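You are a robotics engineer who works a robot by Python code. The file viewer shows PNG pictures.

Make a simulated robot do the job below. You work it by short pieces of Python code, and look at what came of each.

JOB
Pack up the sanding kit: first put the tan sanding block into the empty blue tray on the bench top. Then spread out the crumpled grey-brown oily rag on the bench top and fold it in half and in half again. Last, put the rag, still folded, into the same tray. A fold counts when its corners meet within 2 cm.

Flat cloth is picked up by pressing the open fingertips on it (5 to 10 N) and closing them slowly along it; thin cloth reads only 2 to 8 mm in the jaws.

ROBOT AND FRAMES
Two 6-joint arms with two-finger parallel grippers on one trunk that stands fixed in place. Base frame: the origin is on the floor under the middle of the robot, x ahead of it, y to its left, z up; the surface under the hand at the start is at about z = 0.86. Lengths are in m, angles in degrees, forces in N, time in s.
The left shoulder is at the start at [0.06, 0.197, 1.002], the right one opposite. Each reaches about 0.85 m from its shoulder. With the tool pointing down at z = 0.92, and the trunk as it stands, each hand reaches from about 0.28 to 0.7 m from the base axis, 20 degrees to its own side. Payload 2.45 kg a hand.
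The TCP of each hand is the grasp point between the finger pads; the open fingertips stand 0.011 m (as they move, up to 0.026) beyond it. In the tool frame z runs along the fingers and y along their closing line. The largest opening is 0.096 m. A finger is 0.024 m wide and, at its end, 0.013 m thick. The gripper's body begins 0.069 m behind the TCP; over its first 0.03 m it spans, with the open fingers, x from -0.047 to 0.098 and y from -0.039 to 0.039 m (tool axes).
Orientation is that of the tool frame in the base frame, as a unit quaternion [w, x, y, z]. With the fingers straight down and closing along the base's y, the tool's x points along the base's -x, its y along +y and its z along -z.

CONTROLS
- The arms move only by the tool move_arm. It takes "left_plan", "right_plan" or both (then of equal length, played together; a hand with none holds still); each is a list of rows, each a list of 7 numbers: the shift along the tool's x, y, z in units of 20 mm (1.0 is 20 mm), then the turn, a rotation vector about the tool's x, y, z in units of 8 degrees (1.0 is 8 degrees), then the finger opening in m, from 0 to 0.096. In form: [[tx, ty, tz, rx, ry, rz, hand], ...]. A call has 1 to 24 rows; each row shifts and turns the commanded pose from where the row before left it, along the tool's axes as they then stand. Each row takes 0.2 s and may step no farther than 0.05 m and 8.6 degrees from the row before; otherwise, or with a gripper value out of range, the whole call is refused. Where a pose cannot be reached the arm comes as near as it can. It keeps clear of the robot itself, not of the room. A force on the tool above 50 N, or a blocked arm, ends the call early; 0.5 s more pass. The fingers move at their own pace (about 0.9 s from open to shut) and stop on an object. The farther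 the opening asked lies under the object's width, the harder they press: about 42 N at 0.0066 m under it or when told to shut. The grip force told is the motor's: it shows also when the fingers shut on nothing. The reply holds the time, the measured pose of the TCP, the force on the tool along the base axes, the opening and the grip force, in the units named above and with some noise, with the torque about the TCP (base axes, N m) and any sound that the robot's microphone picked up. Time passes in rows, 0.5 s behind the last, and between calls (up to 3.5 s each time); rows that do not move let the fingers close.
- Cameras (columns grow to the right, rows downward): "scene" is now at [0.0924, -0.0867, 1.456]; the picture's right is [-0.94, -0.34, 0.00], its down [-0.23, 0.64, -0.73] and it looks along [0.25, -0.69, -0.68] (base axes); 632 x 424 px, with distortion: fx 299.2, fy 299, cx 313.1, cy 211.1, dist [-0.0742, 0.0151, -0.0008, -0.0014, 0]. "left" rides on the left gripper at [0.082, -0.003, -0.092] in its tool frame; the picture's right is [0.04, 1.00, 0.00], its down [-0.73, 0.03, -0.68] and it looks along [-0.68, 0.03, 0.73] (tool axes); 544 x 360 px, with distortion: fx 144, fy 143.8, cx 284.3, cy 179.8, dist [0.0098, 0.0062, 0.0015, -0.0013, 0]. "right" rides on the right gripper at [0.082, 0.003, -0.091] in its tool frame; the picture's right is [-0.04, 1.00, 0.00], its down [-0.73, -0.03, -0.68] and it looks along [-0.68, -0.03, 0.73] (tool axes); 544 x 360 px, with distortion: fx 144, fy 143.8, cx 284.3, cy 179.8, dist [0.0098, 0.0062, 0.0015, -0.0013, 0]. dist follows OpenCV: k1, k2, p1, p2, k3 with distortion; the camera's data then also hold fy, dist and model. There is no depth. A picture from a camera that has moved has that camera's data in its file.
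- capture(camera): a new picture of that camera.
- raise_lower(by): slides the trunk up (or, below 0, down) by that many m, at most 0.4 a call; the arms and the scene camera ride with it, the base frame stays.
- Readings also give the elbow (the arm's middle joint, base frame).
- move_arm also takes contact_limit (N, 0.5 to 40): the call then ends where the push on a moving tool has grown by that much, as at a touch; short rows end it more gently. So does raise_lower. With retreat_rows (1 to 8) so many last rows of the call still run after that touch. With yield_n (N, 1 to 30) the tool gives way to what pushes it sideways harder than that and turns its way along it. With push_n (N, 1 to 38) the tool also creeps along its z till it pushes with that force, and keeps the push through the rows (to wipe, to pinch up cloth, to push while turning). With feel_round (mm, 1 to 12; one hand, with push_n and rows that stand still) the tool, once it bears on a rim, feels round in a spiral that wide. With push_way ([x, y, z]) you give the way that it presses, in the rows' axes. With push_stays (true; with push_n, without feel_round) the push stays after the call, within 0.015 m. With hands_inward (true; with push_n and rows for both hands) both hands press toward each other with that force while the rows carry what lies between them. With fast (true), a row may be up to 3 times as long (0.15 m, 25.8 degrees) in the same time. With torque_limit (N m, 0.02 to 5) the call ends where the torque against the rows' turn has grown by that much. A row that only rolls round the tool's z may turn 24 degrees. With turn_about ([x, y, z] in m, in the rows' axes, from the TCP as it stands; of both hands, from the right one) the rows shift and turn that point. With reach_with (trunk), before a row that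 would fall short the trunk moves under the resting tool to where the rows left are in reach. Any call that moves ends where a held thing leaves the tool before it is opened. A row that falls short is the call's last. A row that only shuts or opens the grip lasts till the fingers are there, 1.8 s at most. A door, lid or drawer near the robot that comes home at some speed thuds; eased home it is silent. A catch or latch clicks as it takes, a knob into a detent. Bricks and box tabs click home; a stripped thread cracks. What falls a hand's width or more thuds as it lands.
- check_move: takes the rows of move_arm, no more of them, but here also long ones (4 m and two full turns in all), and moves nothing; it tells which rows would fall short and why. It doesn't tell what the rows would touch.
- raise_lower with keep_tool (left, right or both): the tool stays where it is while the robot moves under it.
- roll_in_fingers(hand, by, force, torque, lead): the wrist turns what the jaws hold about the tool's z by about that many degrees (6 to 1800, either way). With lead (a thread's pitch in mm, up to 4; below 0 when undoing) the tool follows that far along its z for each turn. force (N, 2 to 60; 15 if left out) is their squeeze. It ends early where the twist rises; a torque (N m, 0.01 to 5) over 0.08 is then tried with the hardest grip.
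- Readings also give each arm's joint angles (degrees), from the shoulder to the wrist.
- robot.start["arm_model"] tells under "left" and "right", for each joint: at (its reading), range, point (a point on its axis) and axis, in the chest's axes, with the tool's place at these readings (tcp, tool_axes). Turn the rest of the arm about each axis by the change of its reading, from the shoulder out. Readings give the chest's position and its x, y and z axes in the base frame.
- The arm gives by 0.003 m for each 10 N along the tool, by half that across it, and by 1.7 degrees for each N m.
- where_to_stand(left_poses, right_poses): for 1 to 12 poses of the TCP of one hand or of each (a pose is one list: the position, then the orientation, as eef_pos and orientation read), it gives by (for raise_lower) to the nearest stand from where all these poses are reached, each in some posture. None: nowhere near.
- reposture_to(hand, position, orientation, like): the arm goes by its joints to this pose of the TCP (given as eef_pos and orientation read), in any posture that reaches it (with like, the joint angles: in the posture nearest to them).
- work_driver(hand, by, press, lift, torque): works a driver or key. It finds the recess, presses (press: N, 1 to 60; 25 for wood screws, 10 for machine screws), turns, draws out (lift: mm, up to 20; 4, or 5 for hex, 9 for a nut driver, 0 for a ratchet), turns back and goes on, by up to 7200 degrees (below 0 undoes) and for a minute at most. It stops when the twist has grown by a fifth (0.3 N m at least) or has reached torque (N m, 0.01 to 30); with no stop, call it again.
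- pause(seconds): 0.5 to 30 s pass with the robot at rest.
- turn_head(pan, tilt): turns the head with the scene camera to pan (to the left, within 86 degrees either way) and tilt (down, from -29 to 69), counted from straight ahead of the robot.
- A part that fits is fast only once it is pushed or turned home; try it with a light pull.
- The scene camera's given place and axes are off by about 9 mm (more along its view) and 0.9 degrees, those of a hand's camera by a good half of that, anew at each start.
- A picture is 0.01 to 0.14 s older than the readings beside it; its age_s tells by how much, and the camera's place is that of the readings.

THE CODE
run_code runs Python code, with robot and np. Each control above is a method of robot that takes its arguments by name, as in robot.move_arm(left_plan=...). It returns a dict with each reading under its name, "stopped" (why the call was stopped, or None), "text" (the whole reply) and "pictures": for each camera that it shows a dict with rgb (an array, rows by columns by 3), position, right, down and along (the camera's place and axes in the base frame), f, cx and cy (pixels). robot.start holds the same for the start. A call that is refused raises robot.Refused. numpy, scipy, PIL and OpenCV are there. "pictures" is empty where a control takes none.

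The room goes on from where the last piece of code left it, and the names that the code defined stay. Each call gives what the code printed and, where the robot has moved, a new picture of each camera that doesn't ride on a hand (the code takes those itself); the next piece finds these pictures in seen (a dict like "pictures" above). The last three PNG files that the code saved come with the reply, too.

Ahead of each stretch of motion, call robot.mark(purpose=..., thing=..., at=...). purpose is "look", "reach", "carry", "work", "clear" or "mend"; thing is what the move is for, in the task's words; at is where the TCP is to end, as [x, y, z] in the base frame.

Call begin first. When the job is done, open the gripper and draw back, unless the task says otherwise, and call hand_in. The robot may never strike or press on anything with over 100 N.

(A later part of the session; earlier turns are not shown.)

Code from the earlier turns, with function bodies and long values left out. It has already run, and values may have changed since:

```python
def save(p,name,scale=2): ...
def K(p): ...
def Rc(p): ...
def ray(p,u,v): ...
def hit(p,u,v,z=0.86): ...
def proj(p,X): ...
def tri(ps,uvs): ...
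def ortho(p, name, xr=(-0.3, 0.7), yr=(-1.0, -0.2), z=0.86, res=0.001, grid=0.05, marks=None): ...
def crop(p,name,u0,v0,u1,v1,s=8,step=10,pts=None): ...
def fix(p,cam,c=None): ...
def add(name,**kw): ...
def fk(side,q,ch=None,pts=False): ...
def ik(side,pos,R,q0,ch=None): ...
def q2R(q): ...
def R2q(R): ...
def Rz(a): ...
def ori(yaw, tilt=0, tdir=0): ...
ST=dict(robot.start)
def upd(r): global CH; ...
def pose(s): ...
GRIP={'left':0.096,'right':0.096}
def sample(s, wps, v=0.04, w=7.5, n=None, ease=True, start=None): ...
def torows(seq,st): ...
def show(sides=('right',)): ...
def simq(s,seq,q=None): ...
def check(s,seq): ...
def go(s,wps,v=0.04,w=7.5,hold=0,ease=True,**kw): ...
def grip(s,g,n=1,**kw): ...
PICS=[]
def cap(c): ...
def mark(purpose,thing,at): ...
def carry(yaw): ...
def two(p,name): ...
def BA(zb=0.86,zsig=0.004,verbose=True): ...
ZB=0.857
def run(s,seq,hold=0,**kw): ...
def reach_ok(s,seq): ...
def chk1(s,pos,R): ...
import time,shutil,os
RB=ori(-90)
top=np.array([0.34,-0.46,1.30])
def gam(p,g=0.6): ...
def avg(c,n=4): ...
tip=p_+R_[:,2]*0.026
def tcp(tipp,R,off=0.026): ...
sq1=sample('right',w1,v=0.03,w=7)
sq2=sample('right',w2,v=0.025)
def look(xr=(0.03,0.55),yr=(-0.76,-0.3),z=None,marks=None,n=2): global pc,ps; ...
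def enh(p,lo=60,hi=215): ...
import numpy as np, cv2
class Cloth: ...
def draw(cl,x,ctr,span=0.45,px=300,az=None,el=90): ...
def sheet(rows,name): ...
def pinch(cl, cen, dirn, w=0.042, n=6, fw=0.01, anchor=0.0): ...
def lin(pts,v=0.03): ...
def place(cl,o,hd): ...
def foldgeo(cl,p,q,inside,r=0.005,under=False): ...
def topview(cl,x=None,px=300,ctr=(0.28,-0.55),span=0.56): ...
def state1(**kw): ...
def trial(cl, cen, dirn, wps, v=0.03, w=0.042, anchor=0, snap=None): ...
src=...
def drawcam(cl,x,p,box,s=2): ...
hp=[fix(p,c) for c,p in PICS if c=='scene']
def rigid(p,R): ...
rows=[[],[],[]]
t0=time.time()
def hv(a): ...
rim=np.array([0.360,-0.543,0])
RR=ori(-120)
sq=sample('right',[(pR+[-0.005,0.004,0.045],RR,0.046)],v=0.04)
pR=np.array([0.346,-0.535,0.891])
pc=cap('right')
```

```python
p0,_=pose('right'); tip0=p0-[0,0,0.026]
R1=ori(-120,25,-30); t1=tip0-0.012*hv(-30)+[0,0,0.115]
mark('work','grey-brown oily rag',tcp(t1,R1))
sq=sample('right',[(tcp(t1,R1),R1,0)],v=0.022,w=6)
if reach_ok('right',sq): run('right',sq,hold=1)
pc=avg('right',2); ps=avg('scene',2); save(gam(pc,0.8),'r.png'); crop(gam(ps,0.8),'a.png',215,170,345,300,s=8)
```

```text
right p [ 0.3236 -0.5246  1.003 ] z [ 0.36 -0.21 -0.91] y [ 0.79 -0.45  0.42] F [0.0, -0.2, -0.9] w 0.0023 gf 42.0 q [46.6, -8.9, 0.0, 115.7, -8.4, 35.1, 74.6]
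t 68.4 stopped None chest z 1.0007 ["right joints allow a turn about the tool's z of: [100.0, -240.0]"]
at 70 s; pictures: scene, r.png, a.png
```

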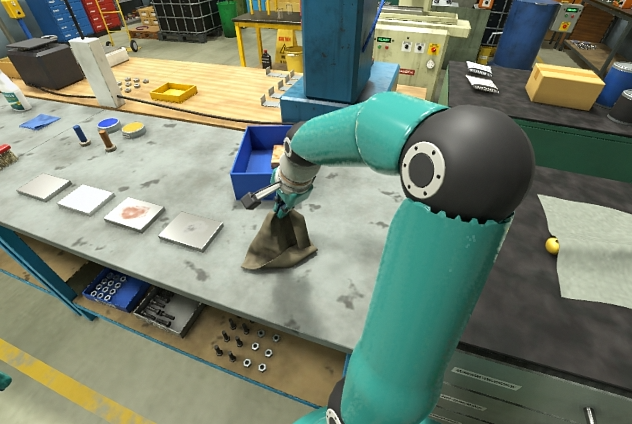

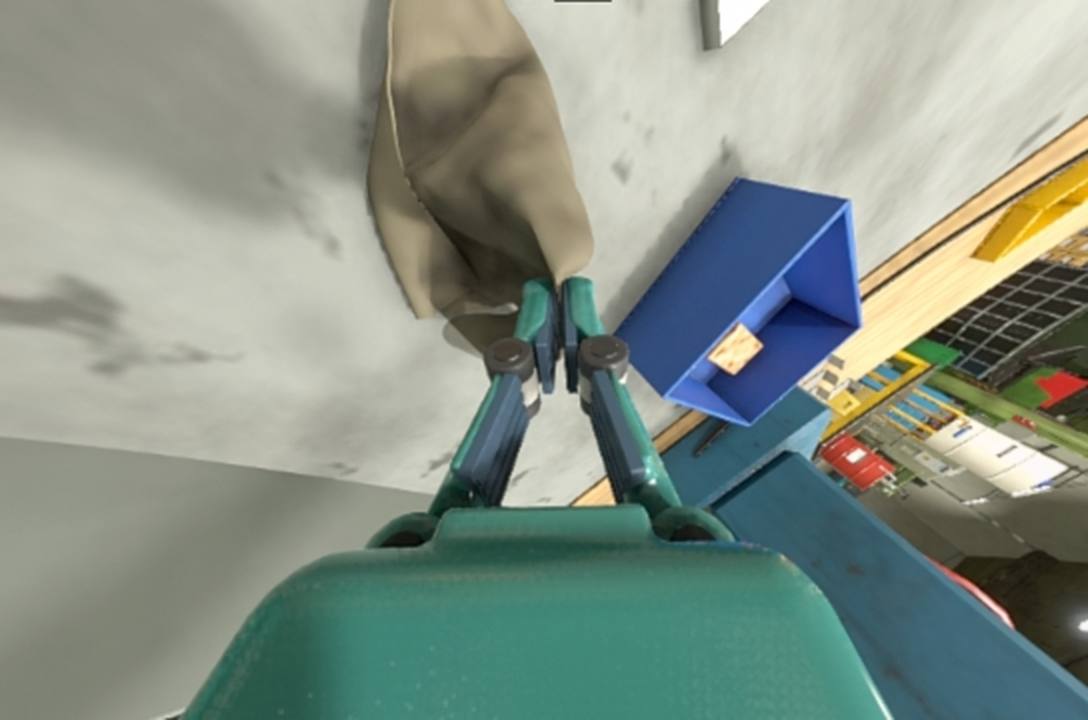

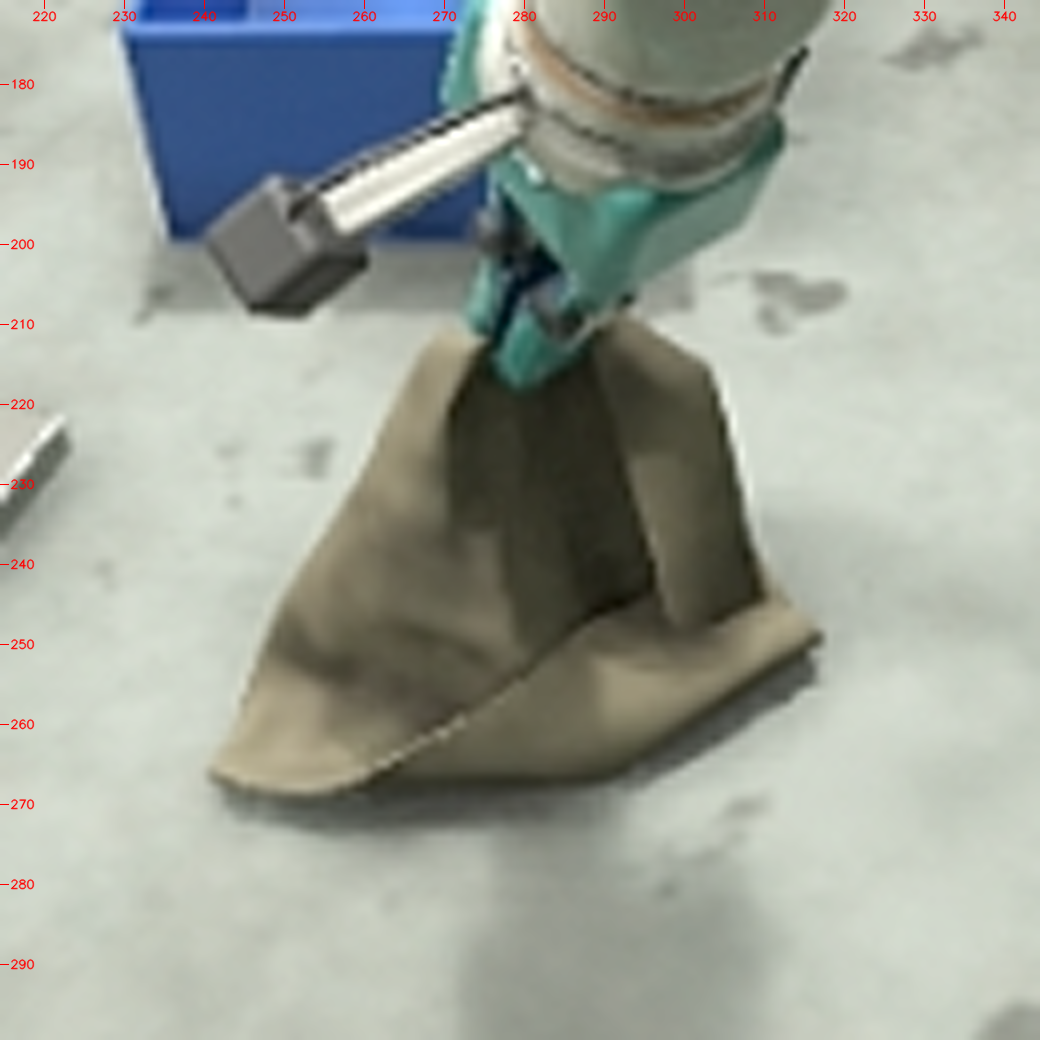

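```python
pc=avg('right',5); ps=avg('scene',5)
crop(enh(gam(pc,0.8),40,200),'b.png',170,0,320,190,s=6)
for uv,z in [((240.5,266),0.864),((255,268.5),0.868),((272,259),0.875),((288,247),0.885),((297,243),0.89),((317,249),0.864),((291,267),0.862)]:
    X=hit(ps,*uv,z); print(uv,np.round(X,3),np.round(proj(pc,X),0))
ortho(ps,'o_scene.png',xr=(0.17,0.5),yr=(-0.68,-0.38),z=ZB+0.008,res=0.00035)
```

```text
(240.5, 266) [ 0.404 -0.43   0.864] [[226. -47.]]
(255, 268.5) [ 0.366 -0.433  0.868] [[198.  -7.]]
(272, 259) [ 0.337 -0.467  0.875] [[210.  63.]]
(288, 247) [ 0.311 -0.506  0.885] [[224. 114.]]
(297, 243) [ 0.293 -0.521  0.89 ] [[223. 134.]]
(317, 249) [ 0.248 -0.54   0.864] [[208. 156.]]
(291, 267) [ 0.289 -0.469  0.862] [[180.  94.]]
at 70 s; pictures: b.png, o_scene.png
```

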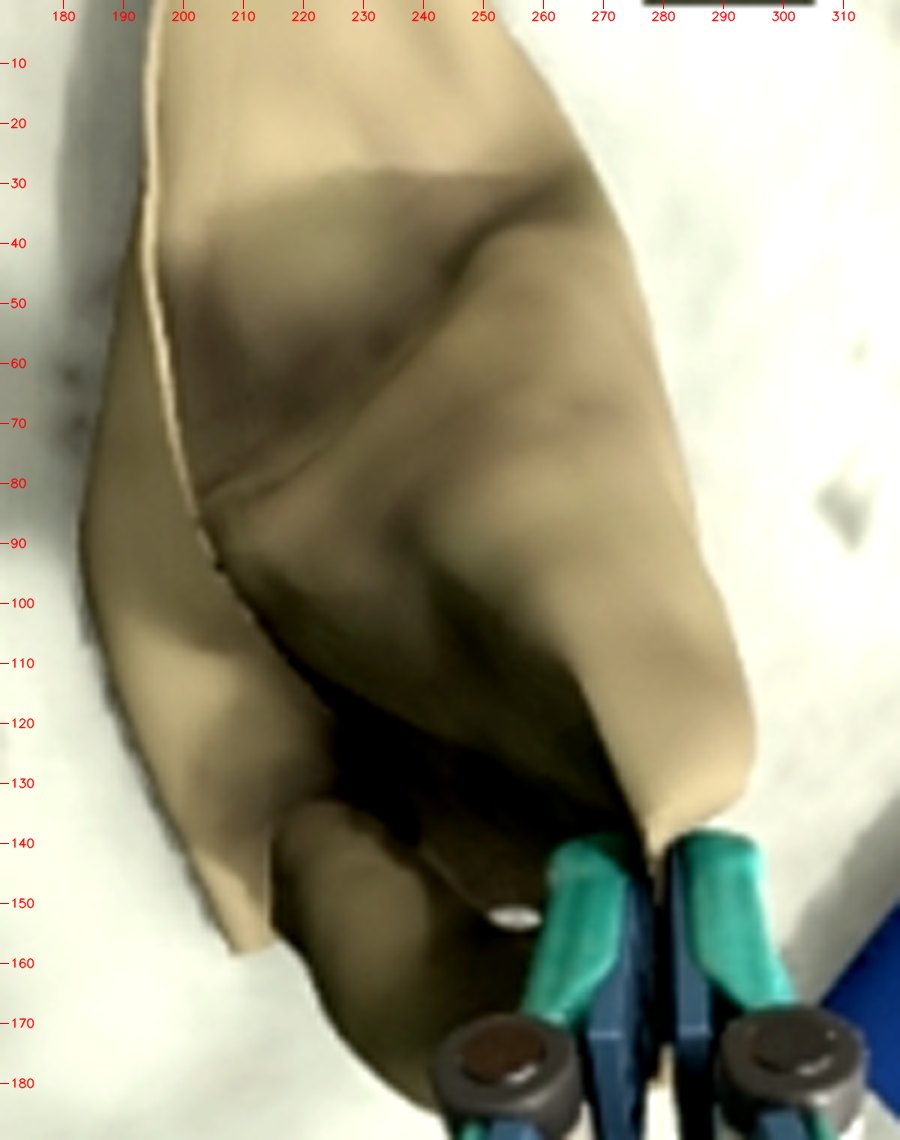

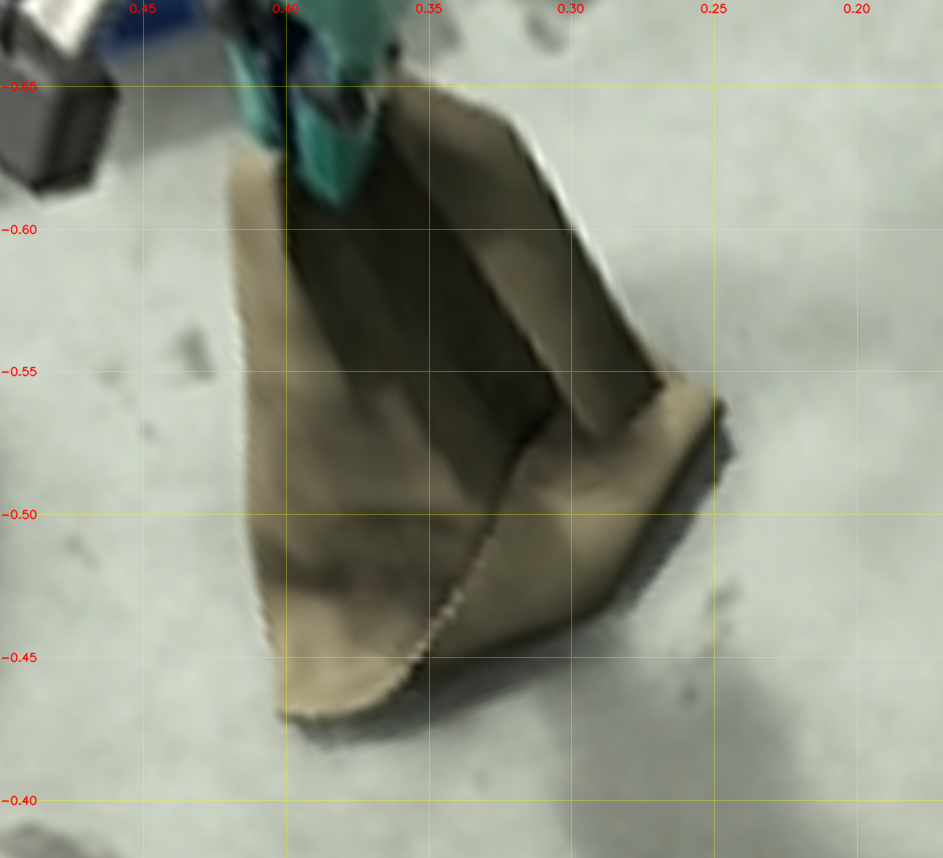

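```python
R2=ori(-120,30,-30)
sq=sample('right',[(tcp([0.329,-0.528,0.942],R1),R1,0),(tcp([0.303,-0.512,0.912],R2),R2,0),(tcp([0.258,-0.486,0.893],R2),R2,0)],v=0.018)
mark('work','grey-brown oily rag',sq[-1][0])
print(np.round(simq('right',sq)[-1]))
if reach_ok('right',sq): run('right',sq)
look(xr=(0.15,0.5),yr=(-0.66,-0.36),z=ZB+0.005)
```

```text
[ 63. -13.   0. 143.  50.  11.   6.   0.]
right p [ 0.2484 -0.4804  0.9145] z [ 0.43 -0.25 -0.87] y [ 0.75 -0.43  0.5 ] F [-1.3, -0.1, -0.2] w 0.0023 gf 42.2 q [62.7, -13.2, 0.0, 143.3, 48.9, 10.9, 7.1]
t 72.2 stopped None chest z 1.0007 ["right joints allow a turn about the tool's z of: [170.0, -180.0]"]
at 72 s; pictures: scene, r.png, o_right.png, o_scene.png
```

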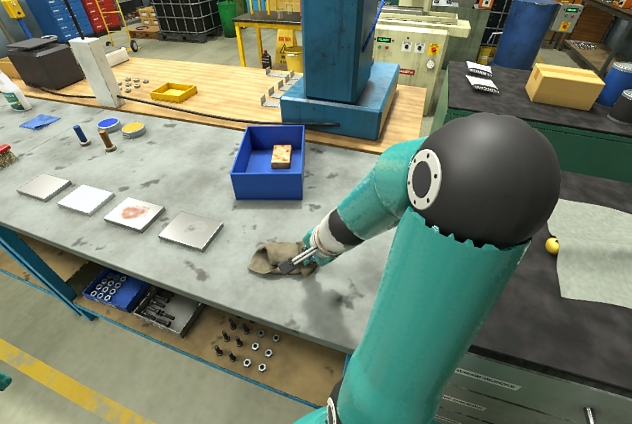

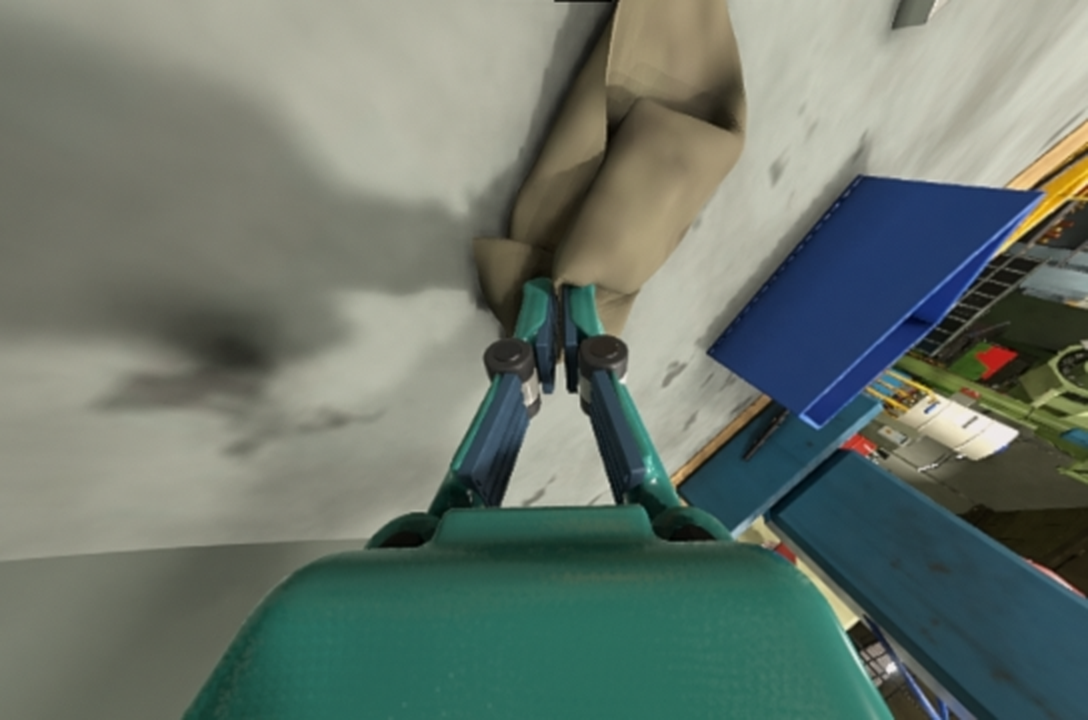

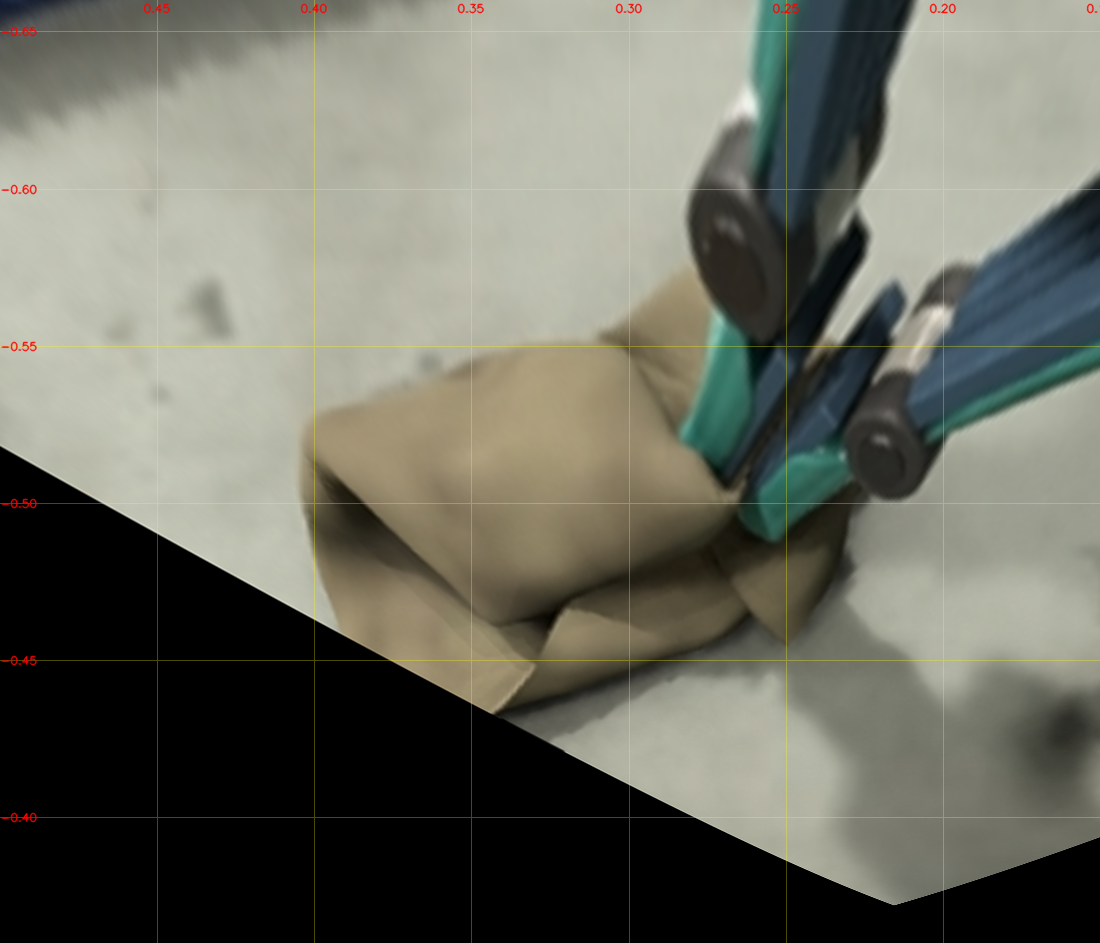

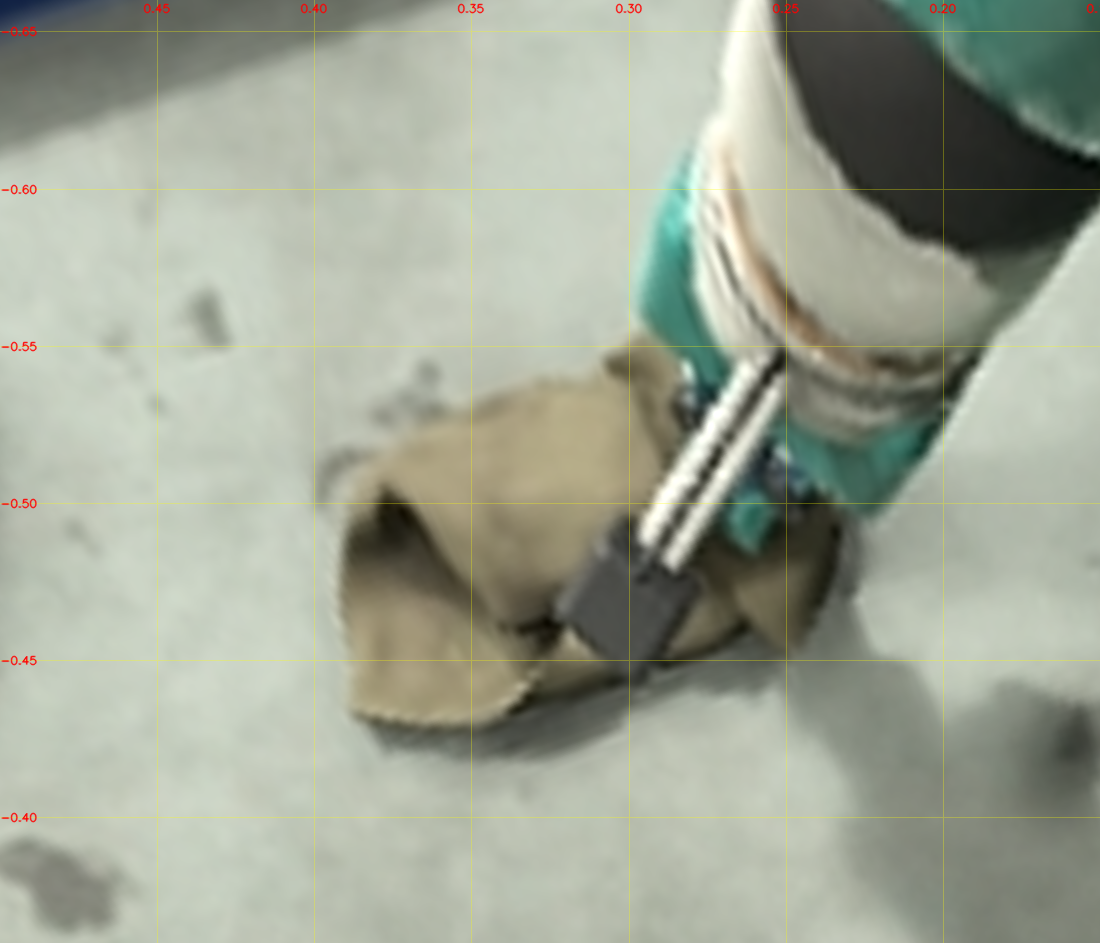

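```python
hang=np.array([0.41,-0.44,ZB+0.29]); Rh=ori(-55)
sq=sample('right',[(tcp([0.30,-0.50,0.98],ori(-116,18,-30)),ori(-116,18,-30),0),(tcp([0.35,-0.48,1.09],ori(-92,6,-30)),ori(-92,6,-30),0),(tcp(hang,Rh),Rh,0)],v=0.028,w=6.5)
print(np.round(simq('right',sq)[::2]))
mark('mend','grey-brown oily rag',sq[-1][0])
if reach_ok('right',sq): run('right',sq,hold=1)
pc=avg('right',4); ps=avg('scene',4); save(gam(pc,0.7),'r.png'); crop(gam(ps,0.7),'a.png',160,120,300,280,s=7)
```

```text
[[ 60. -14.   0. 140.  24.  13.  33.   0.]
 [ 51. -14.   0. 127.  -7.  31.  67.   0.]
 [ 43. -12.   0. 113. -13.  49.  73.   0.]
 [ 34.  -8.   0.  99. -16.  67.  69.   0.]
 [ 27.  -2.   0.  85. -18.  82.  64.   0.]
 [ 23.   2.   0.  75. -18.  90.  54.   0.]
 [ 19.   8.   0.  65. -19.  98.  44.   0.]
 [ 15.  12.   0.  58. -20. 103.  36.   0.]]
right p [ 0.4106 -0.4393  1.1751] z [ 0.   -0.01 -1.  ] y [ 0.82  0.58 -0.  ] F [0.6, 0.3, -0.2] w 0.0023 gf 42.6 q [14.6, 12.6, 0.0, 56.2, -20.3, 104.8, 33.8]
t 75.9 stopped None chest z 1.0007 ["right joints allow a turn about the tool's z of: [130.0, -200.0]"]
at 77 s; pictures: scene, r.png, a.png
```

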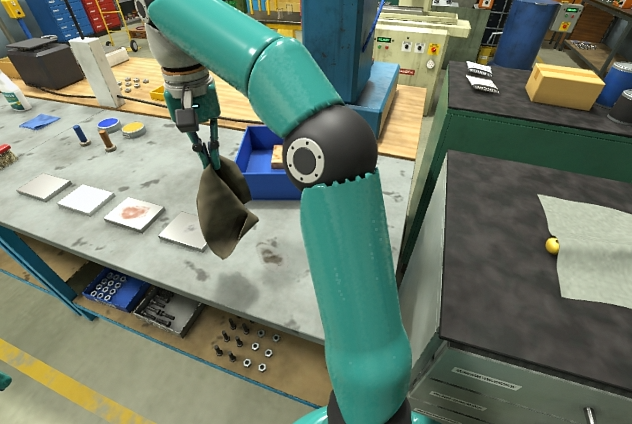

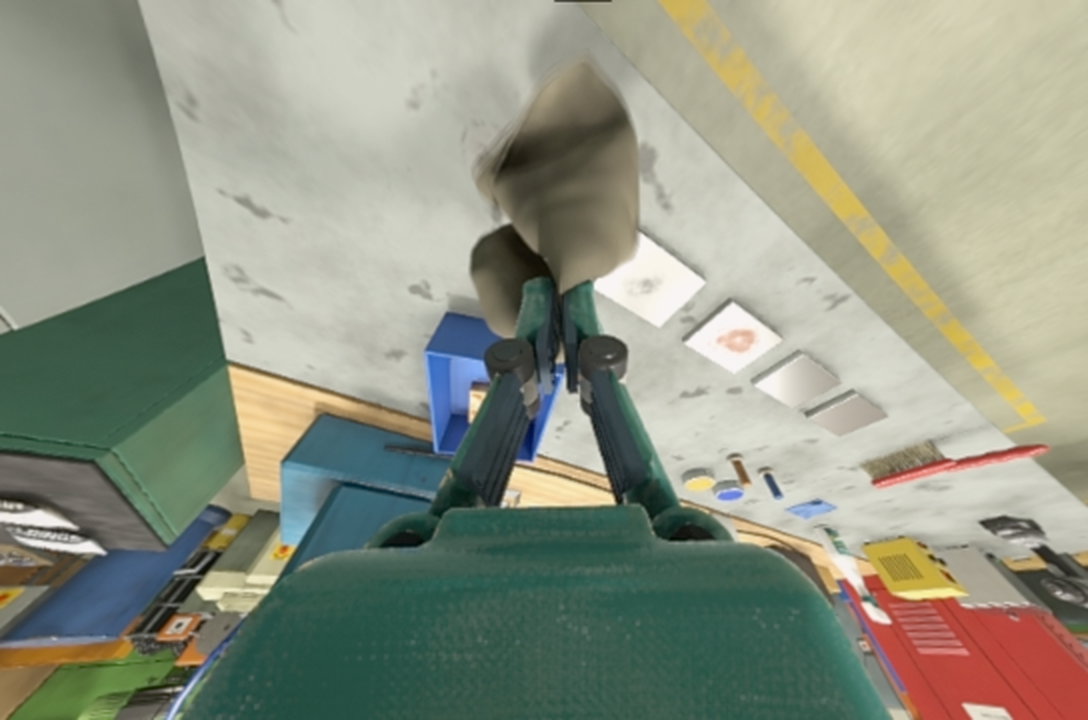

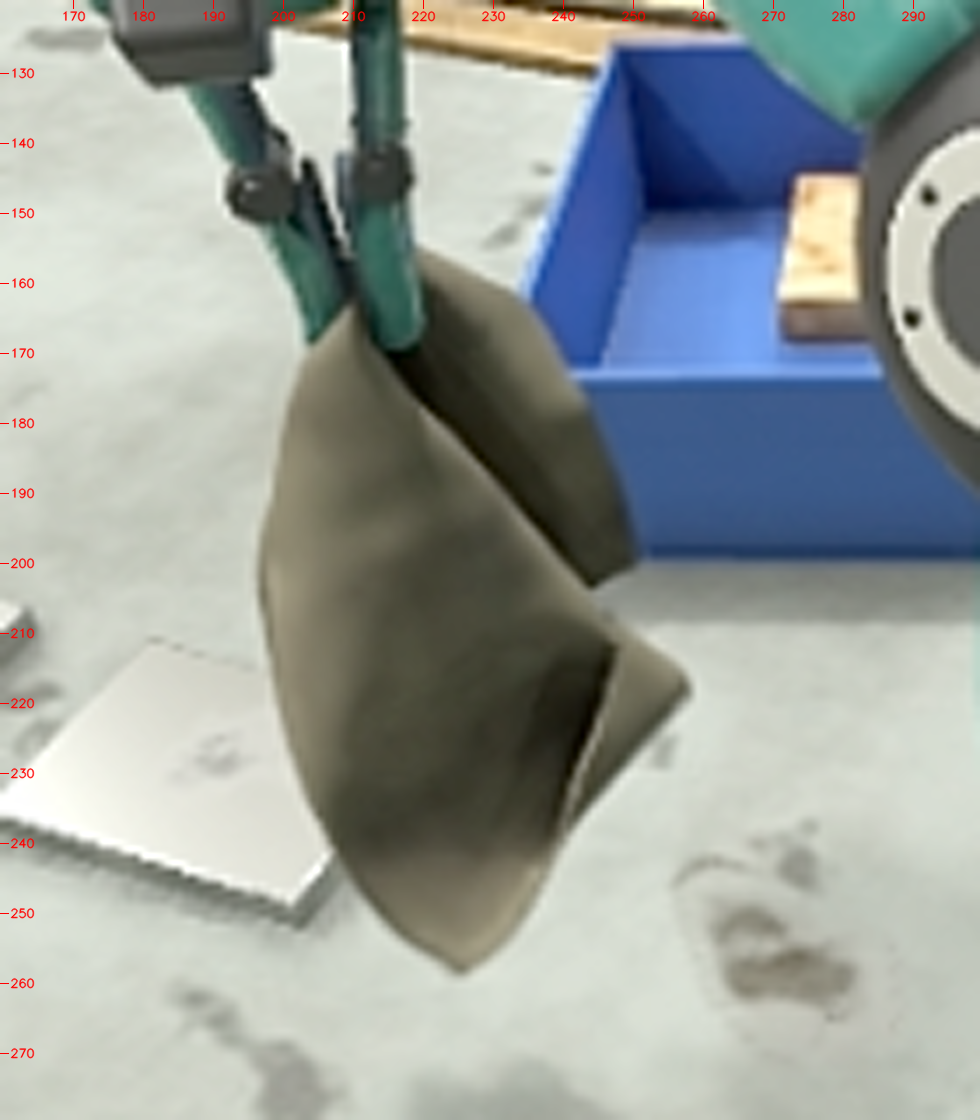

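```python
def wts(s,p,R):
    r=robot.where_to_stand(**{s+'_poses':[[float(x) for x in p]+R2q(R)]}); return r['text']
t0=time.time()
for j2 in (20,40,60,75,90,105):
    line=[]
    for j1 in (-36,-40,-44,-48,-52,-58):
        q=[j1,j2,0,25 if j2>50 else 60,-10,60,0]; p,R,J=fk('left',q,pts=True); t=wts('left',p,R)
        line.append('%d:%s(%.2f,%.2f,%.2f)'%(j1,t.replace('by: ','')[:5],*J[5]))
    print(j2,'  '.join(line))
print(time.time()-t0)
```

```text
20 -36:0.1(0.40,0.10,1.45)  -40:0.1(0.38,0.07,1.46)  -44:0.1(0.36,0.05,1.47)  -48:0.1(0.34,0.03,1.47)  -52:0.1(0.32,0.02,1.48)  -58:0.1(0.28,-0.01,1.49)
40 -36:0.1(0.49,-0.02,1.31)  -40:0.1(0.47,-0.05,1.32)  -44:0.1(0.44,-0.07,1.33)  -48:0.1(0.41,-0.10,1.34)  -52:None(0.39,-0.12,1.35)  -58:None(0.34,-0.15,1.36)
60 -36:0.1(0.54,-0.06,1.31)  -40:0.1(0.51,-0.09,1.32)  -44:None(0.48,-0.12,1.33)  -48:None(0.45,-0.15,1.34)  -52:None(0.42,-0.17,1.35)  -58:None(0.37,-0.20,1.36)
75 -36:None(0.56,-0.13,1.16)  -40:None(0.54,-0.16,1.17)  -44:None(0.51,-0.19,1.19)  -48:None(0.48,-0.22,1.20)  -52:None(0.44,-0.25,1.21)  -58:None(0.39,-0.28,1.22)
90 -36:None(0.55,-0.18,1.01)  -40:None(0.53,-0.21,1.02)  -44:None(0.50,-0.24,1.03)  -48:None(0.47,-0.27,1.04)  -52:None(0.43,-0.30,1.05)  -58:None(0.38,-0.33,1.06)
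105 -36:None(0.51,-0.20,0.85)  -40:None(0.49,-0.23,0.86)  -44:None(0.46,-0.26,0.87)  -48:None(0.43,-0.29,0.88)  -52:None(0.40,-0.31,0.89)  -58:None(0.35,-0.34,0.90)
7.963218688964844
at 78 s; pictures: scene
```

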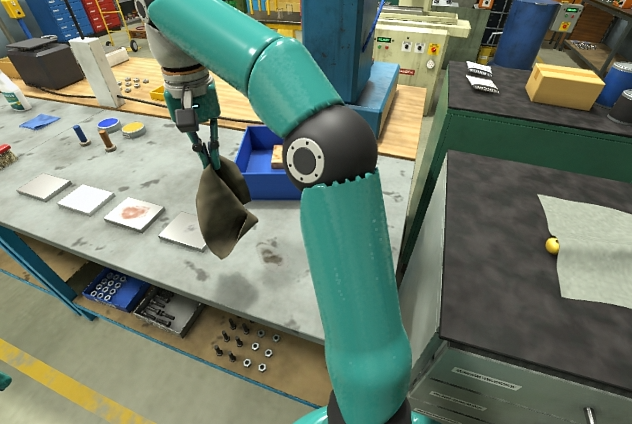

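```python
p0,_=pose('right'); t0_=p0-[0,0,0.026]; h=211; dh=hv(h); yw=-57
W=[]
for s_,z_,tl in [(0.0,0.235,0),(0.03,0.175,6),(0.09,0.115,18),(0.16,0.06,30),(0.22,0.035,38),(0.265,0.026,40)]:
    Rr=ori(yw,tl,h-180); W.append((tcp(np.r_[t0_[:2],ZB+z_]+s_*dh,Rr),Rr,0))
sq=sample('right',W,v=0.025)
print(np.round(simq('right',sq)[::3]),len(sq))
mark('work','grey-brown oily rag',sq[-1][0])
if reach_ok('right',sq): run('right',sq)
look(xr=(0.05,0.5),yr=(-0.72,-0.33),z=ZB+0.005)
```

```text
[[ 15.  11.   0.  61. -20. 101.  35.   0.]
 [ 21.   7.   0.  80. -17.  84.  36.   0.]
 [ 35.   1.   0.  96.  -7.  67.  22.   0.]
 [ 53.  -1.   0. 106.   9.  58.  -3.   0.]
 [ 70.   4.   0. 108.  26.  58. -30.   0.]
 [ 85.  12.   0. 103.  35.  67. -48.   0.]
 [ 92.  17.   0.  97.  35.  74. -53.   0.]] 19
right p [ 0.1667 -0.5825  0.9019] z [ 0.55  0.33 -0.77] y [0.65 0.42 0.64] F [-0.5, 0.3, 0.8] w 0.0023 gf 42.5 q [92.0, 16.9, 0.0, 97.4, 34.6, 73.4, -53.1]
t 82.3 stopped None chest z 1.0007 ["right joints allow a turn about the tool's z of: [220.0, -110.0]"]
at 82 s; pictures: scene, r.png, o_right.png, o_scene.png
```

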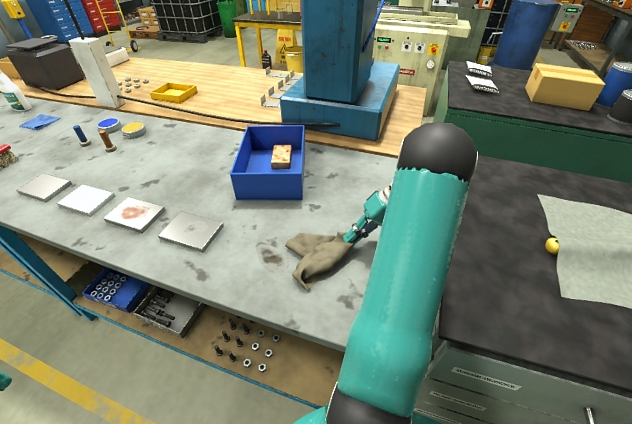

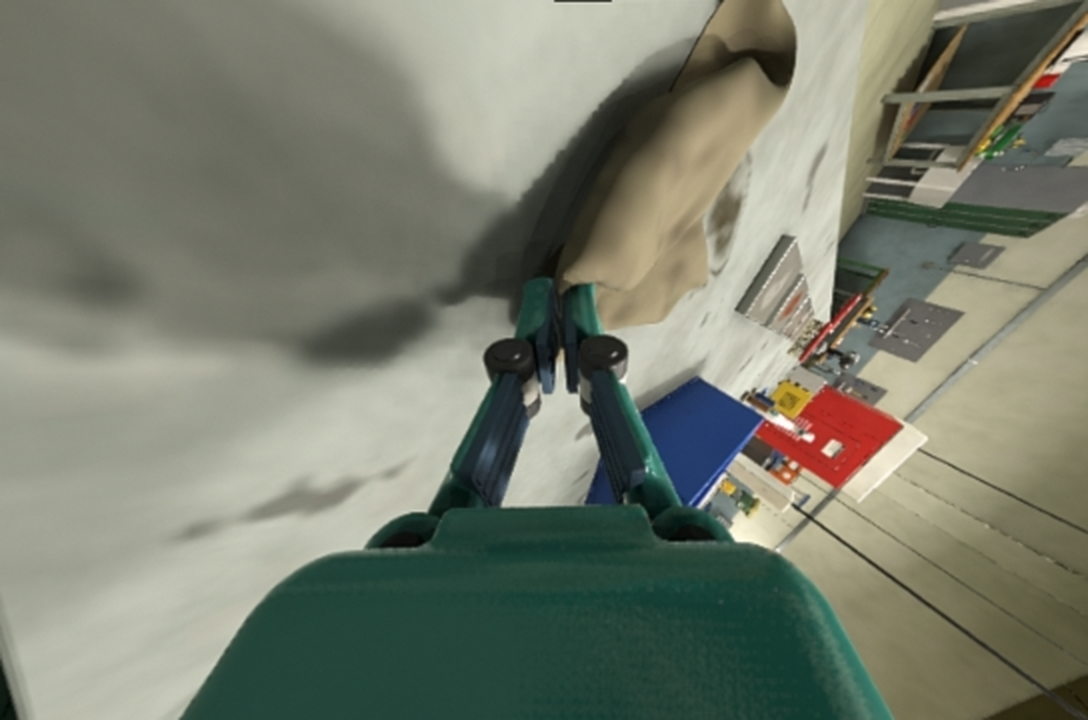

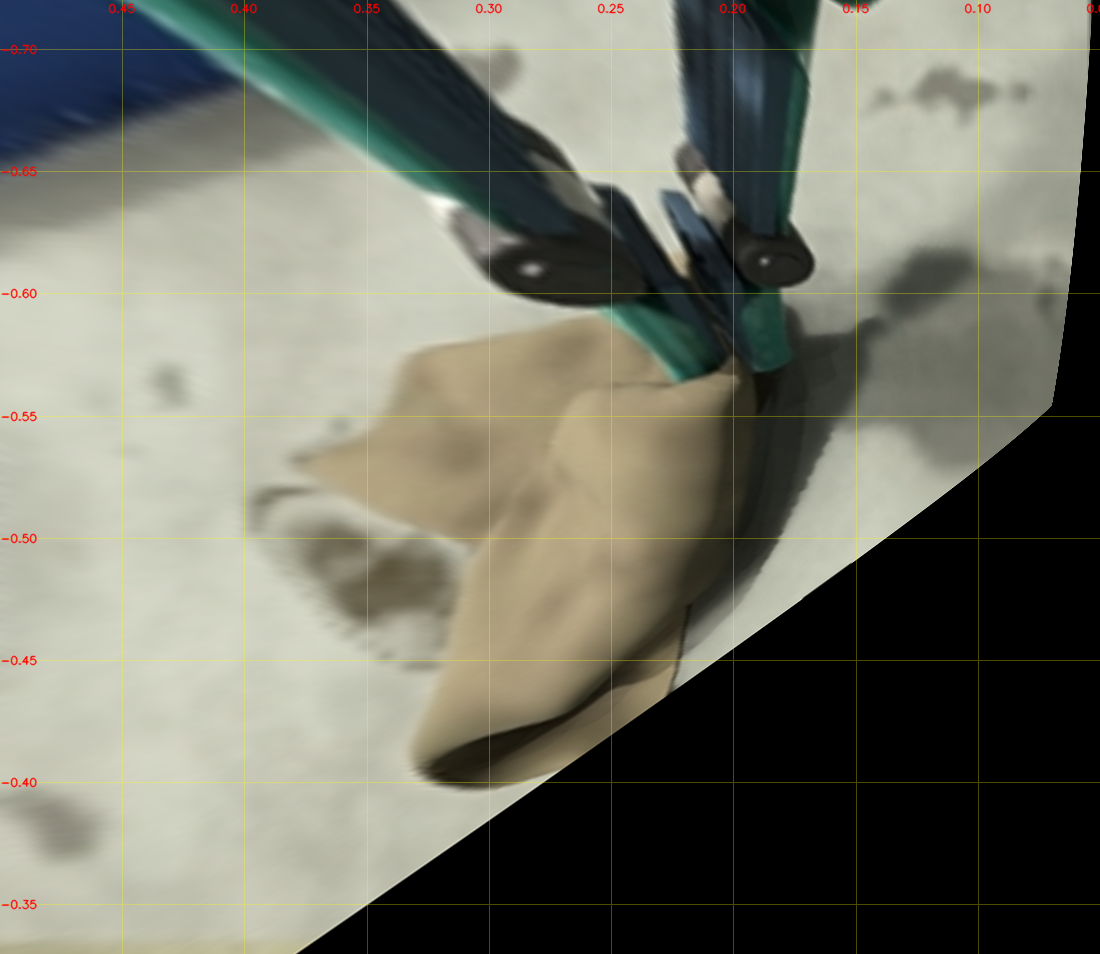

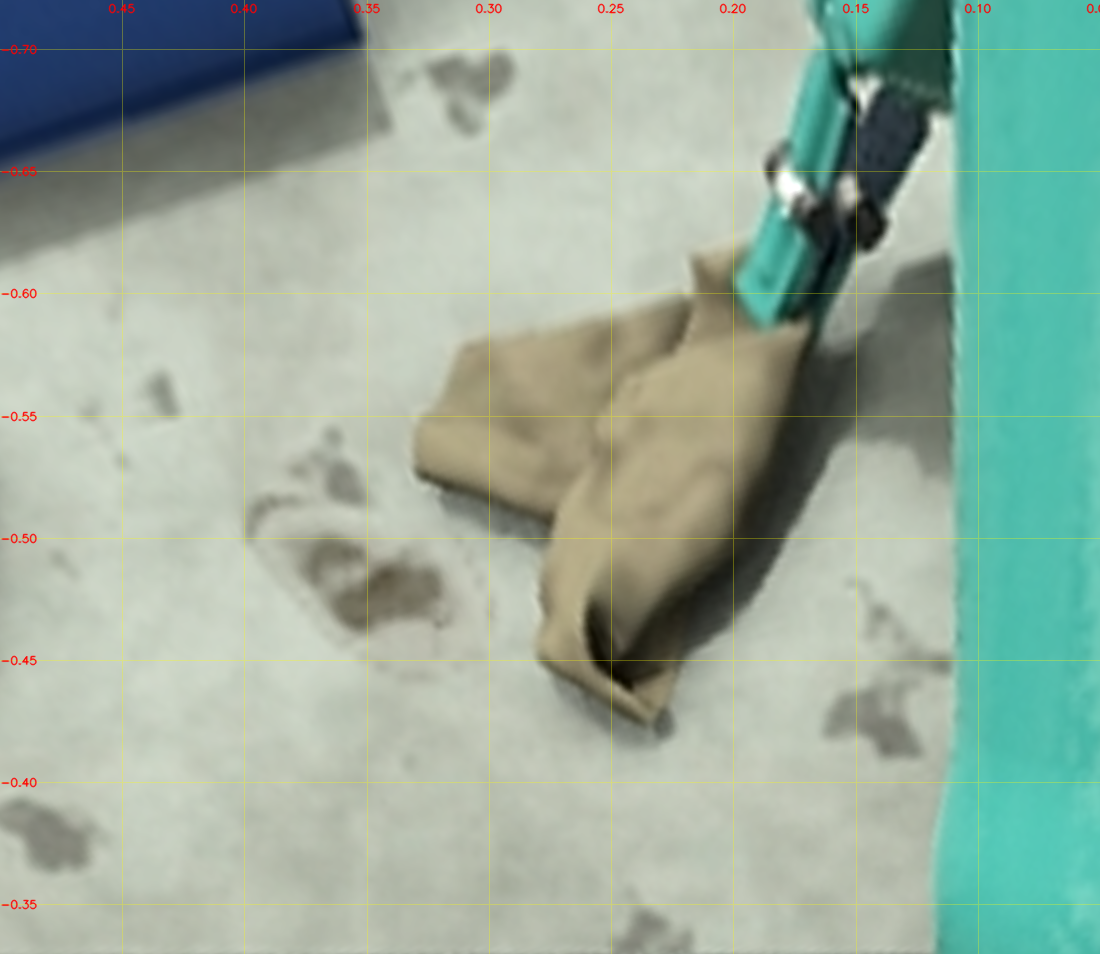

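```python
p0,Rn=pose('right')
view=np.array([0.245,-0.515,1.02])
mark('clear','grey-brown oily rag',view)
grip('right',0.035)
sq=sample('right',[(p0-Rn[:,2]*0.03+[0,0,0.025],ori(-57,34,31),0.05),(view,ori(-62,12,110),0.07)],v=0.035,w=8)
print(np.round(simq('right',sq)[-1]))
if reach_ok('right',sq): run('right',sq)
look(xr=(0.08,0.42),yr=(-0.68,-0.38),z=ZB+0.012,n=4)
```

```text
right p [ 0.1671 -0.5827  0.9019] z [ 0.55  0.33 -0.76] y [0.64 0.42 0.64] F [-0.1, 0.2, 0.2] w 0.0354 gf 0.0 q [92.2, 17.1, 0.0, 97.3, 35.0, 73.7, -53.4]
t 83.0 stopped None chest z 1.0007 ["right joints allow a turn about the tool's z of: [220.0, -110.0]"]
[52.  1.  0. 94. -9. 81. 12.  0.]
right p [ 0.245  -0.516   1.0203] z [-0.08  0.19 -0.98] y [0.88 0.47 0.02] F [-0.2, 0.3, 0.2] w 0.0691 gf 0.0 q [52.1, 0.8, 0.0, 94.0, -9.0, 80.8, 11.7]
t 85.5 stopped None chest z 1.0007 ["right joints allow a turn about the tool's z of: [160.0, -180.0]"]
at 85 s; pictures: scene, r.png, o_right.png, o_scene.png
```

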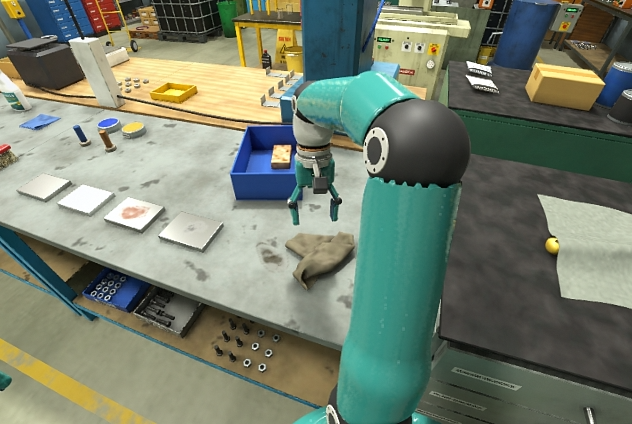

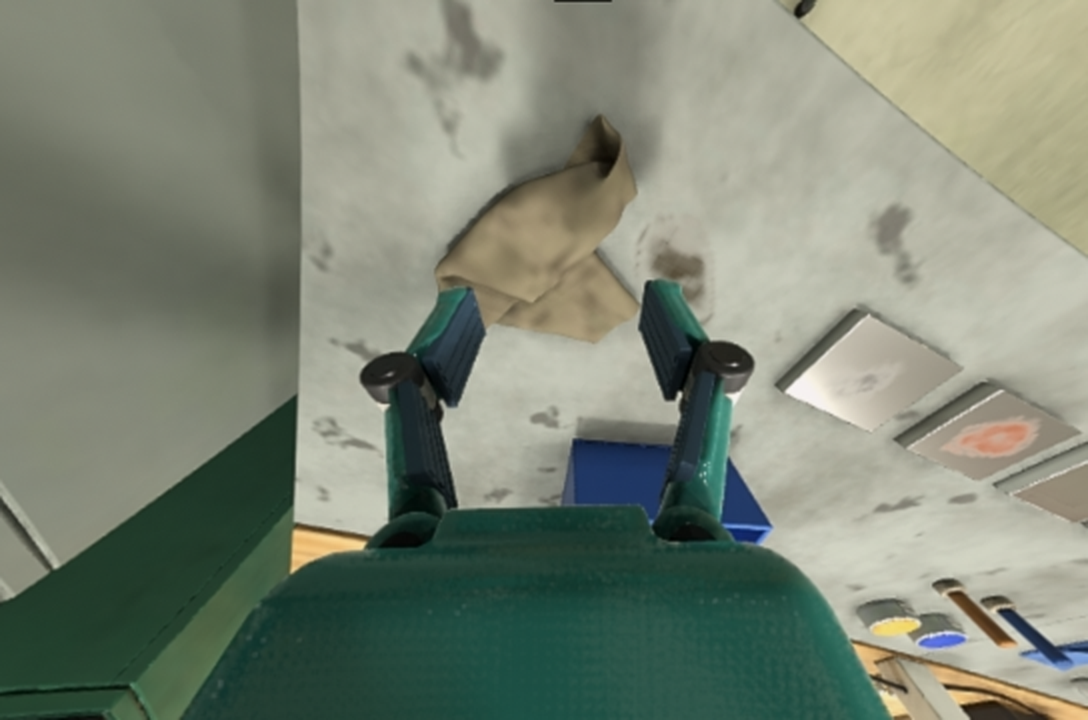

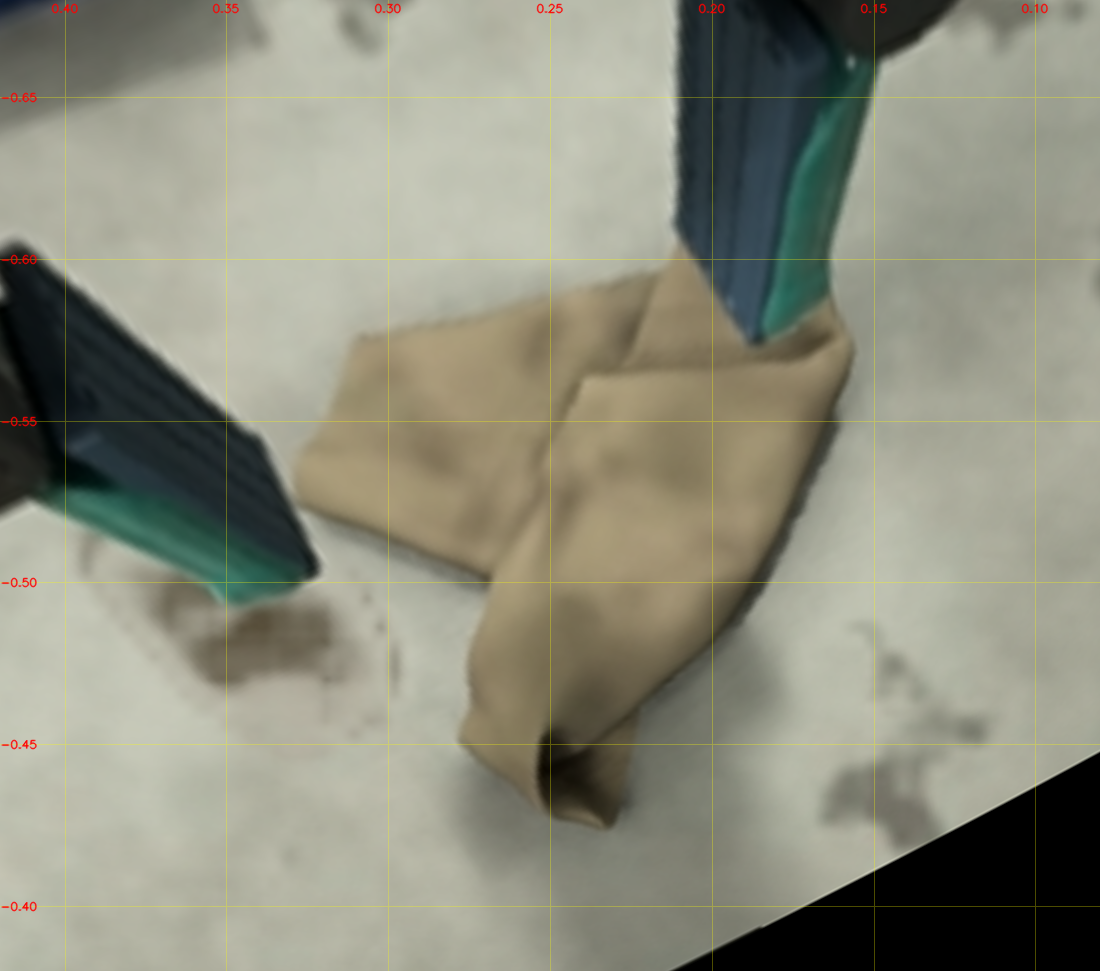

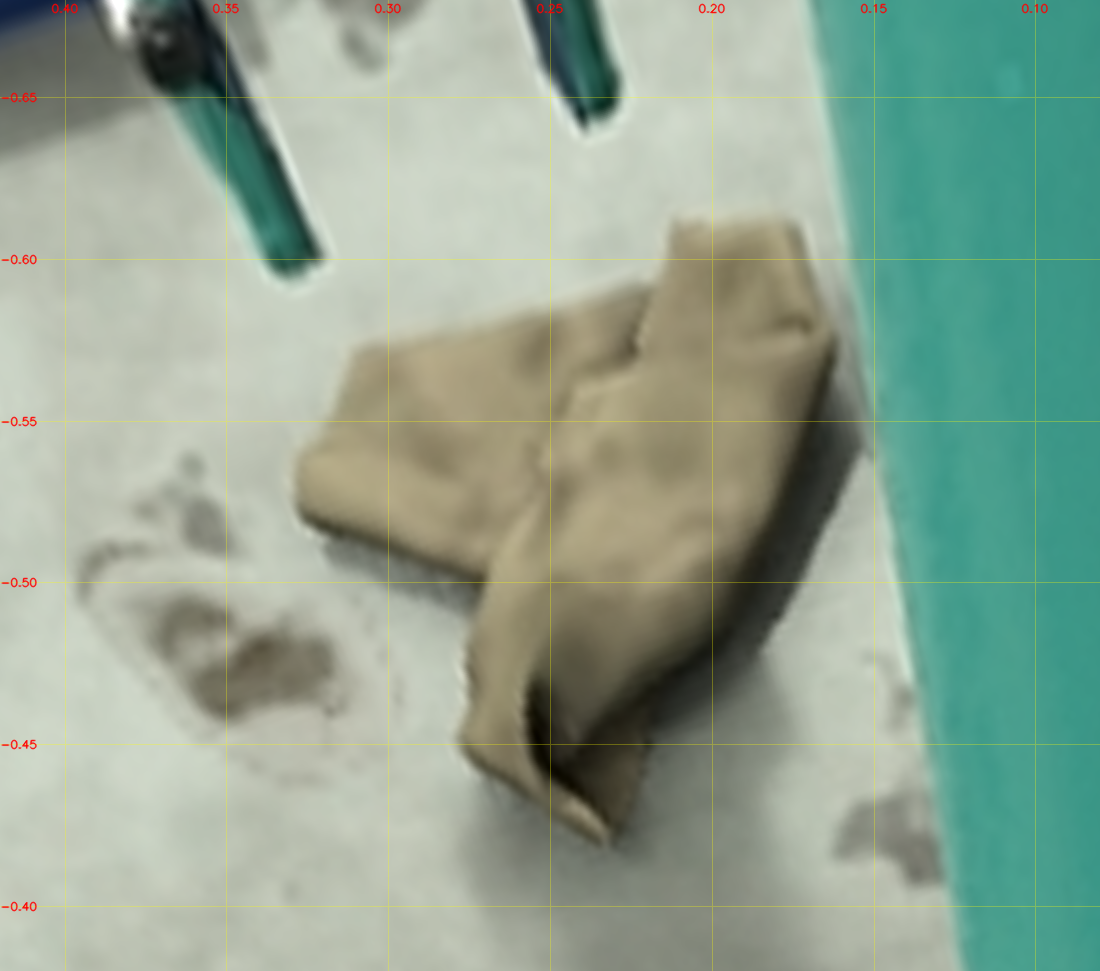

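```python
pc=avg('right',8); ps=avg('scene',8)
crop(enh(ps,50,190),'a.png',278,222,365,297,s=13,step=5); crop(enh(pc,50,190),'b.png',210,50,328,178,s=9,step=5)
```

```text
at 85 s; pictures: a.png, b.png
```

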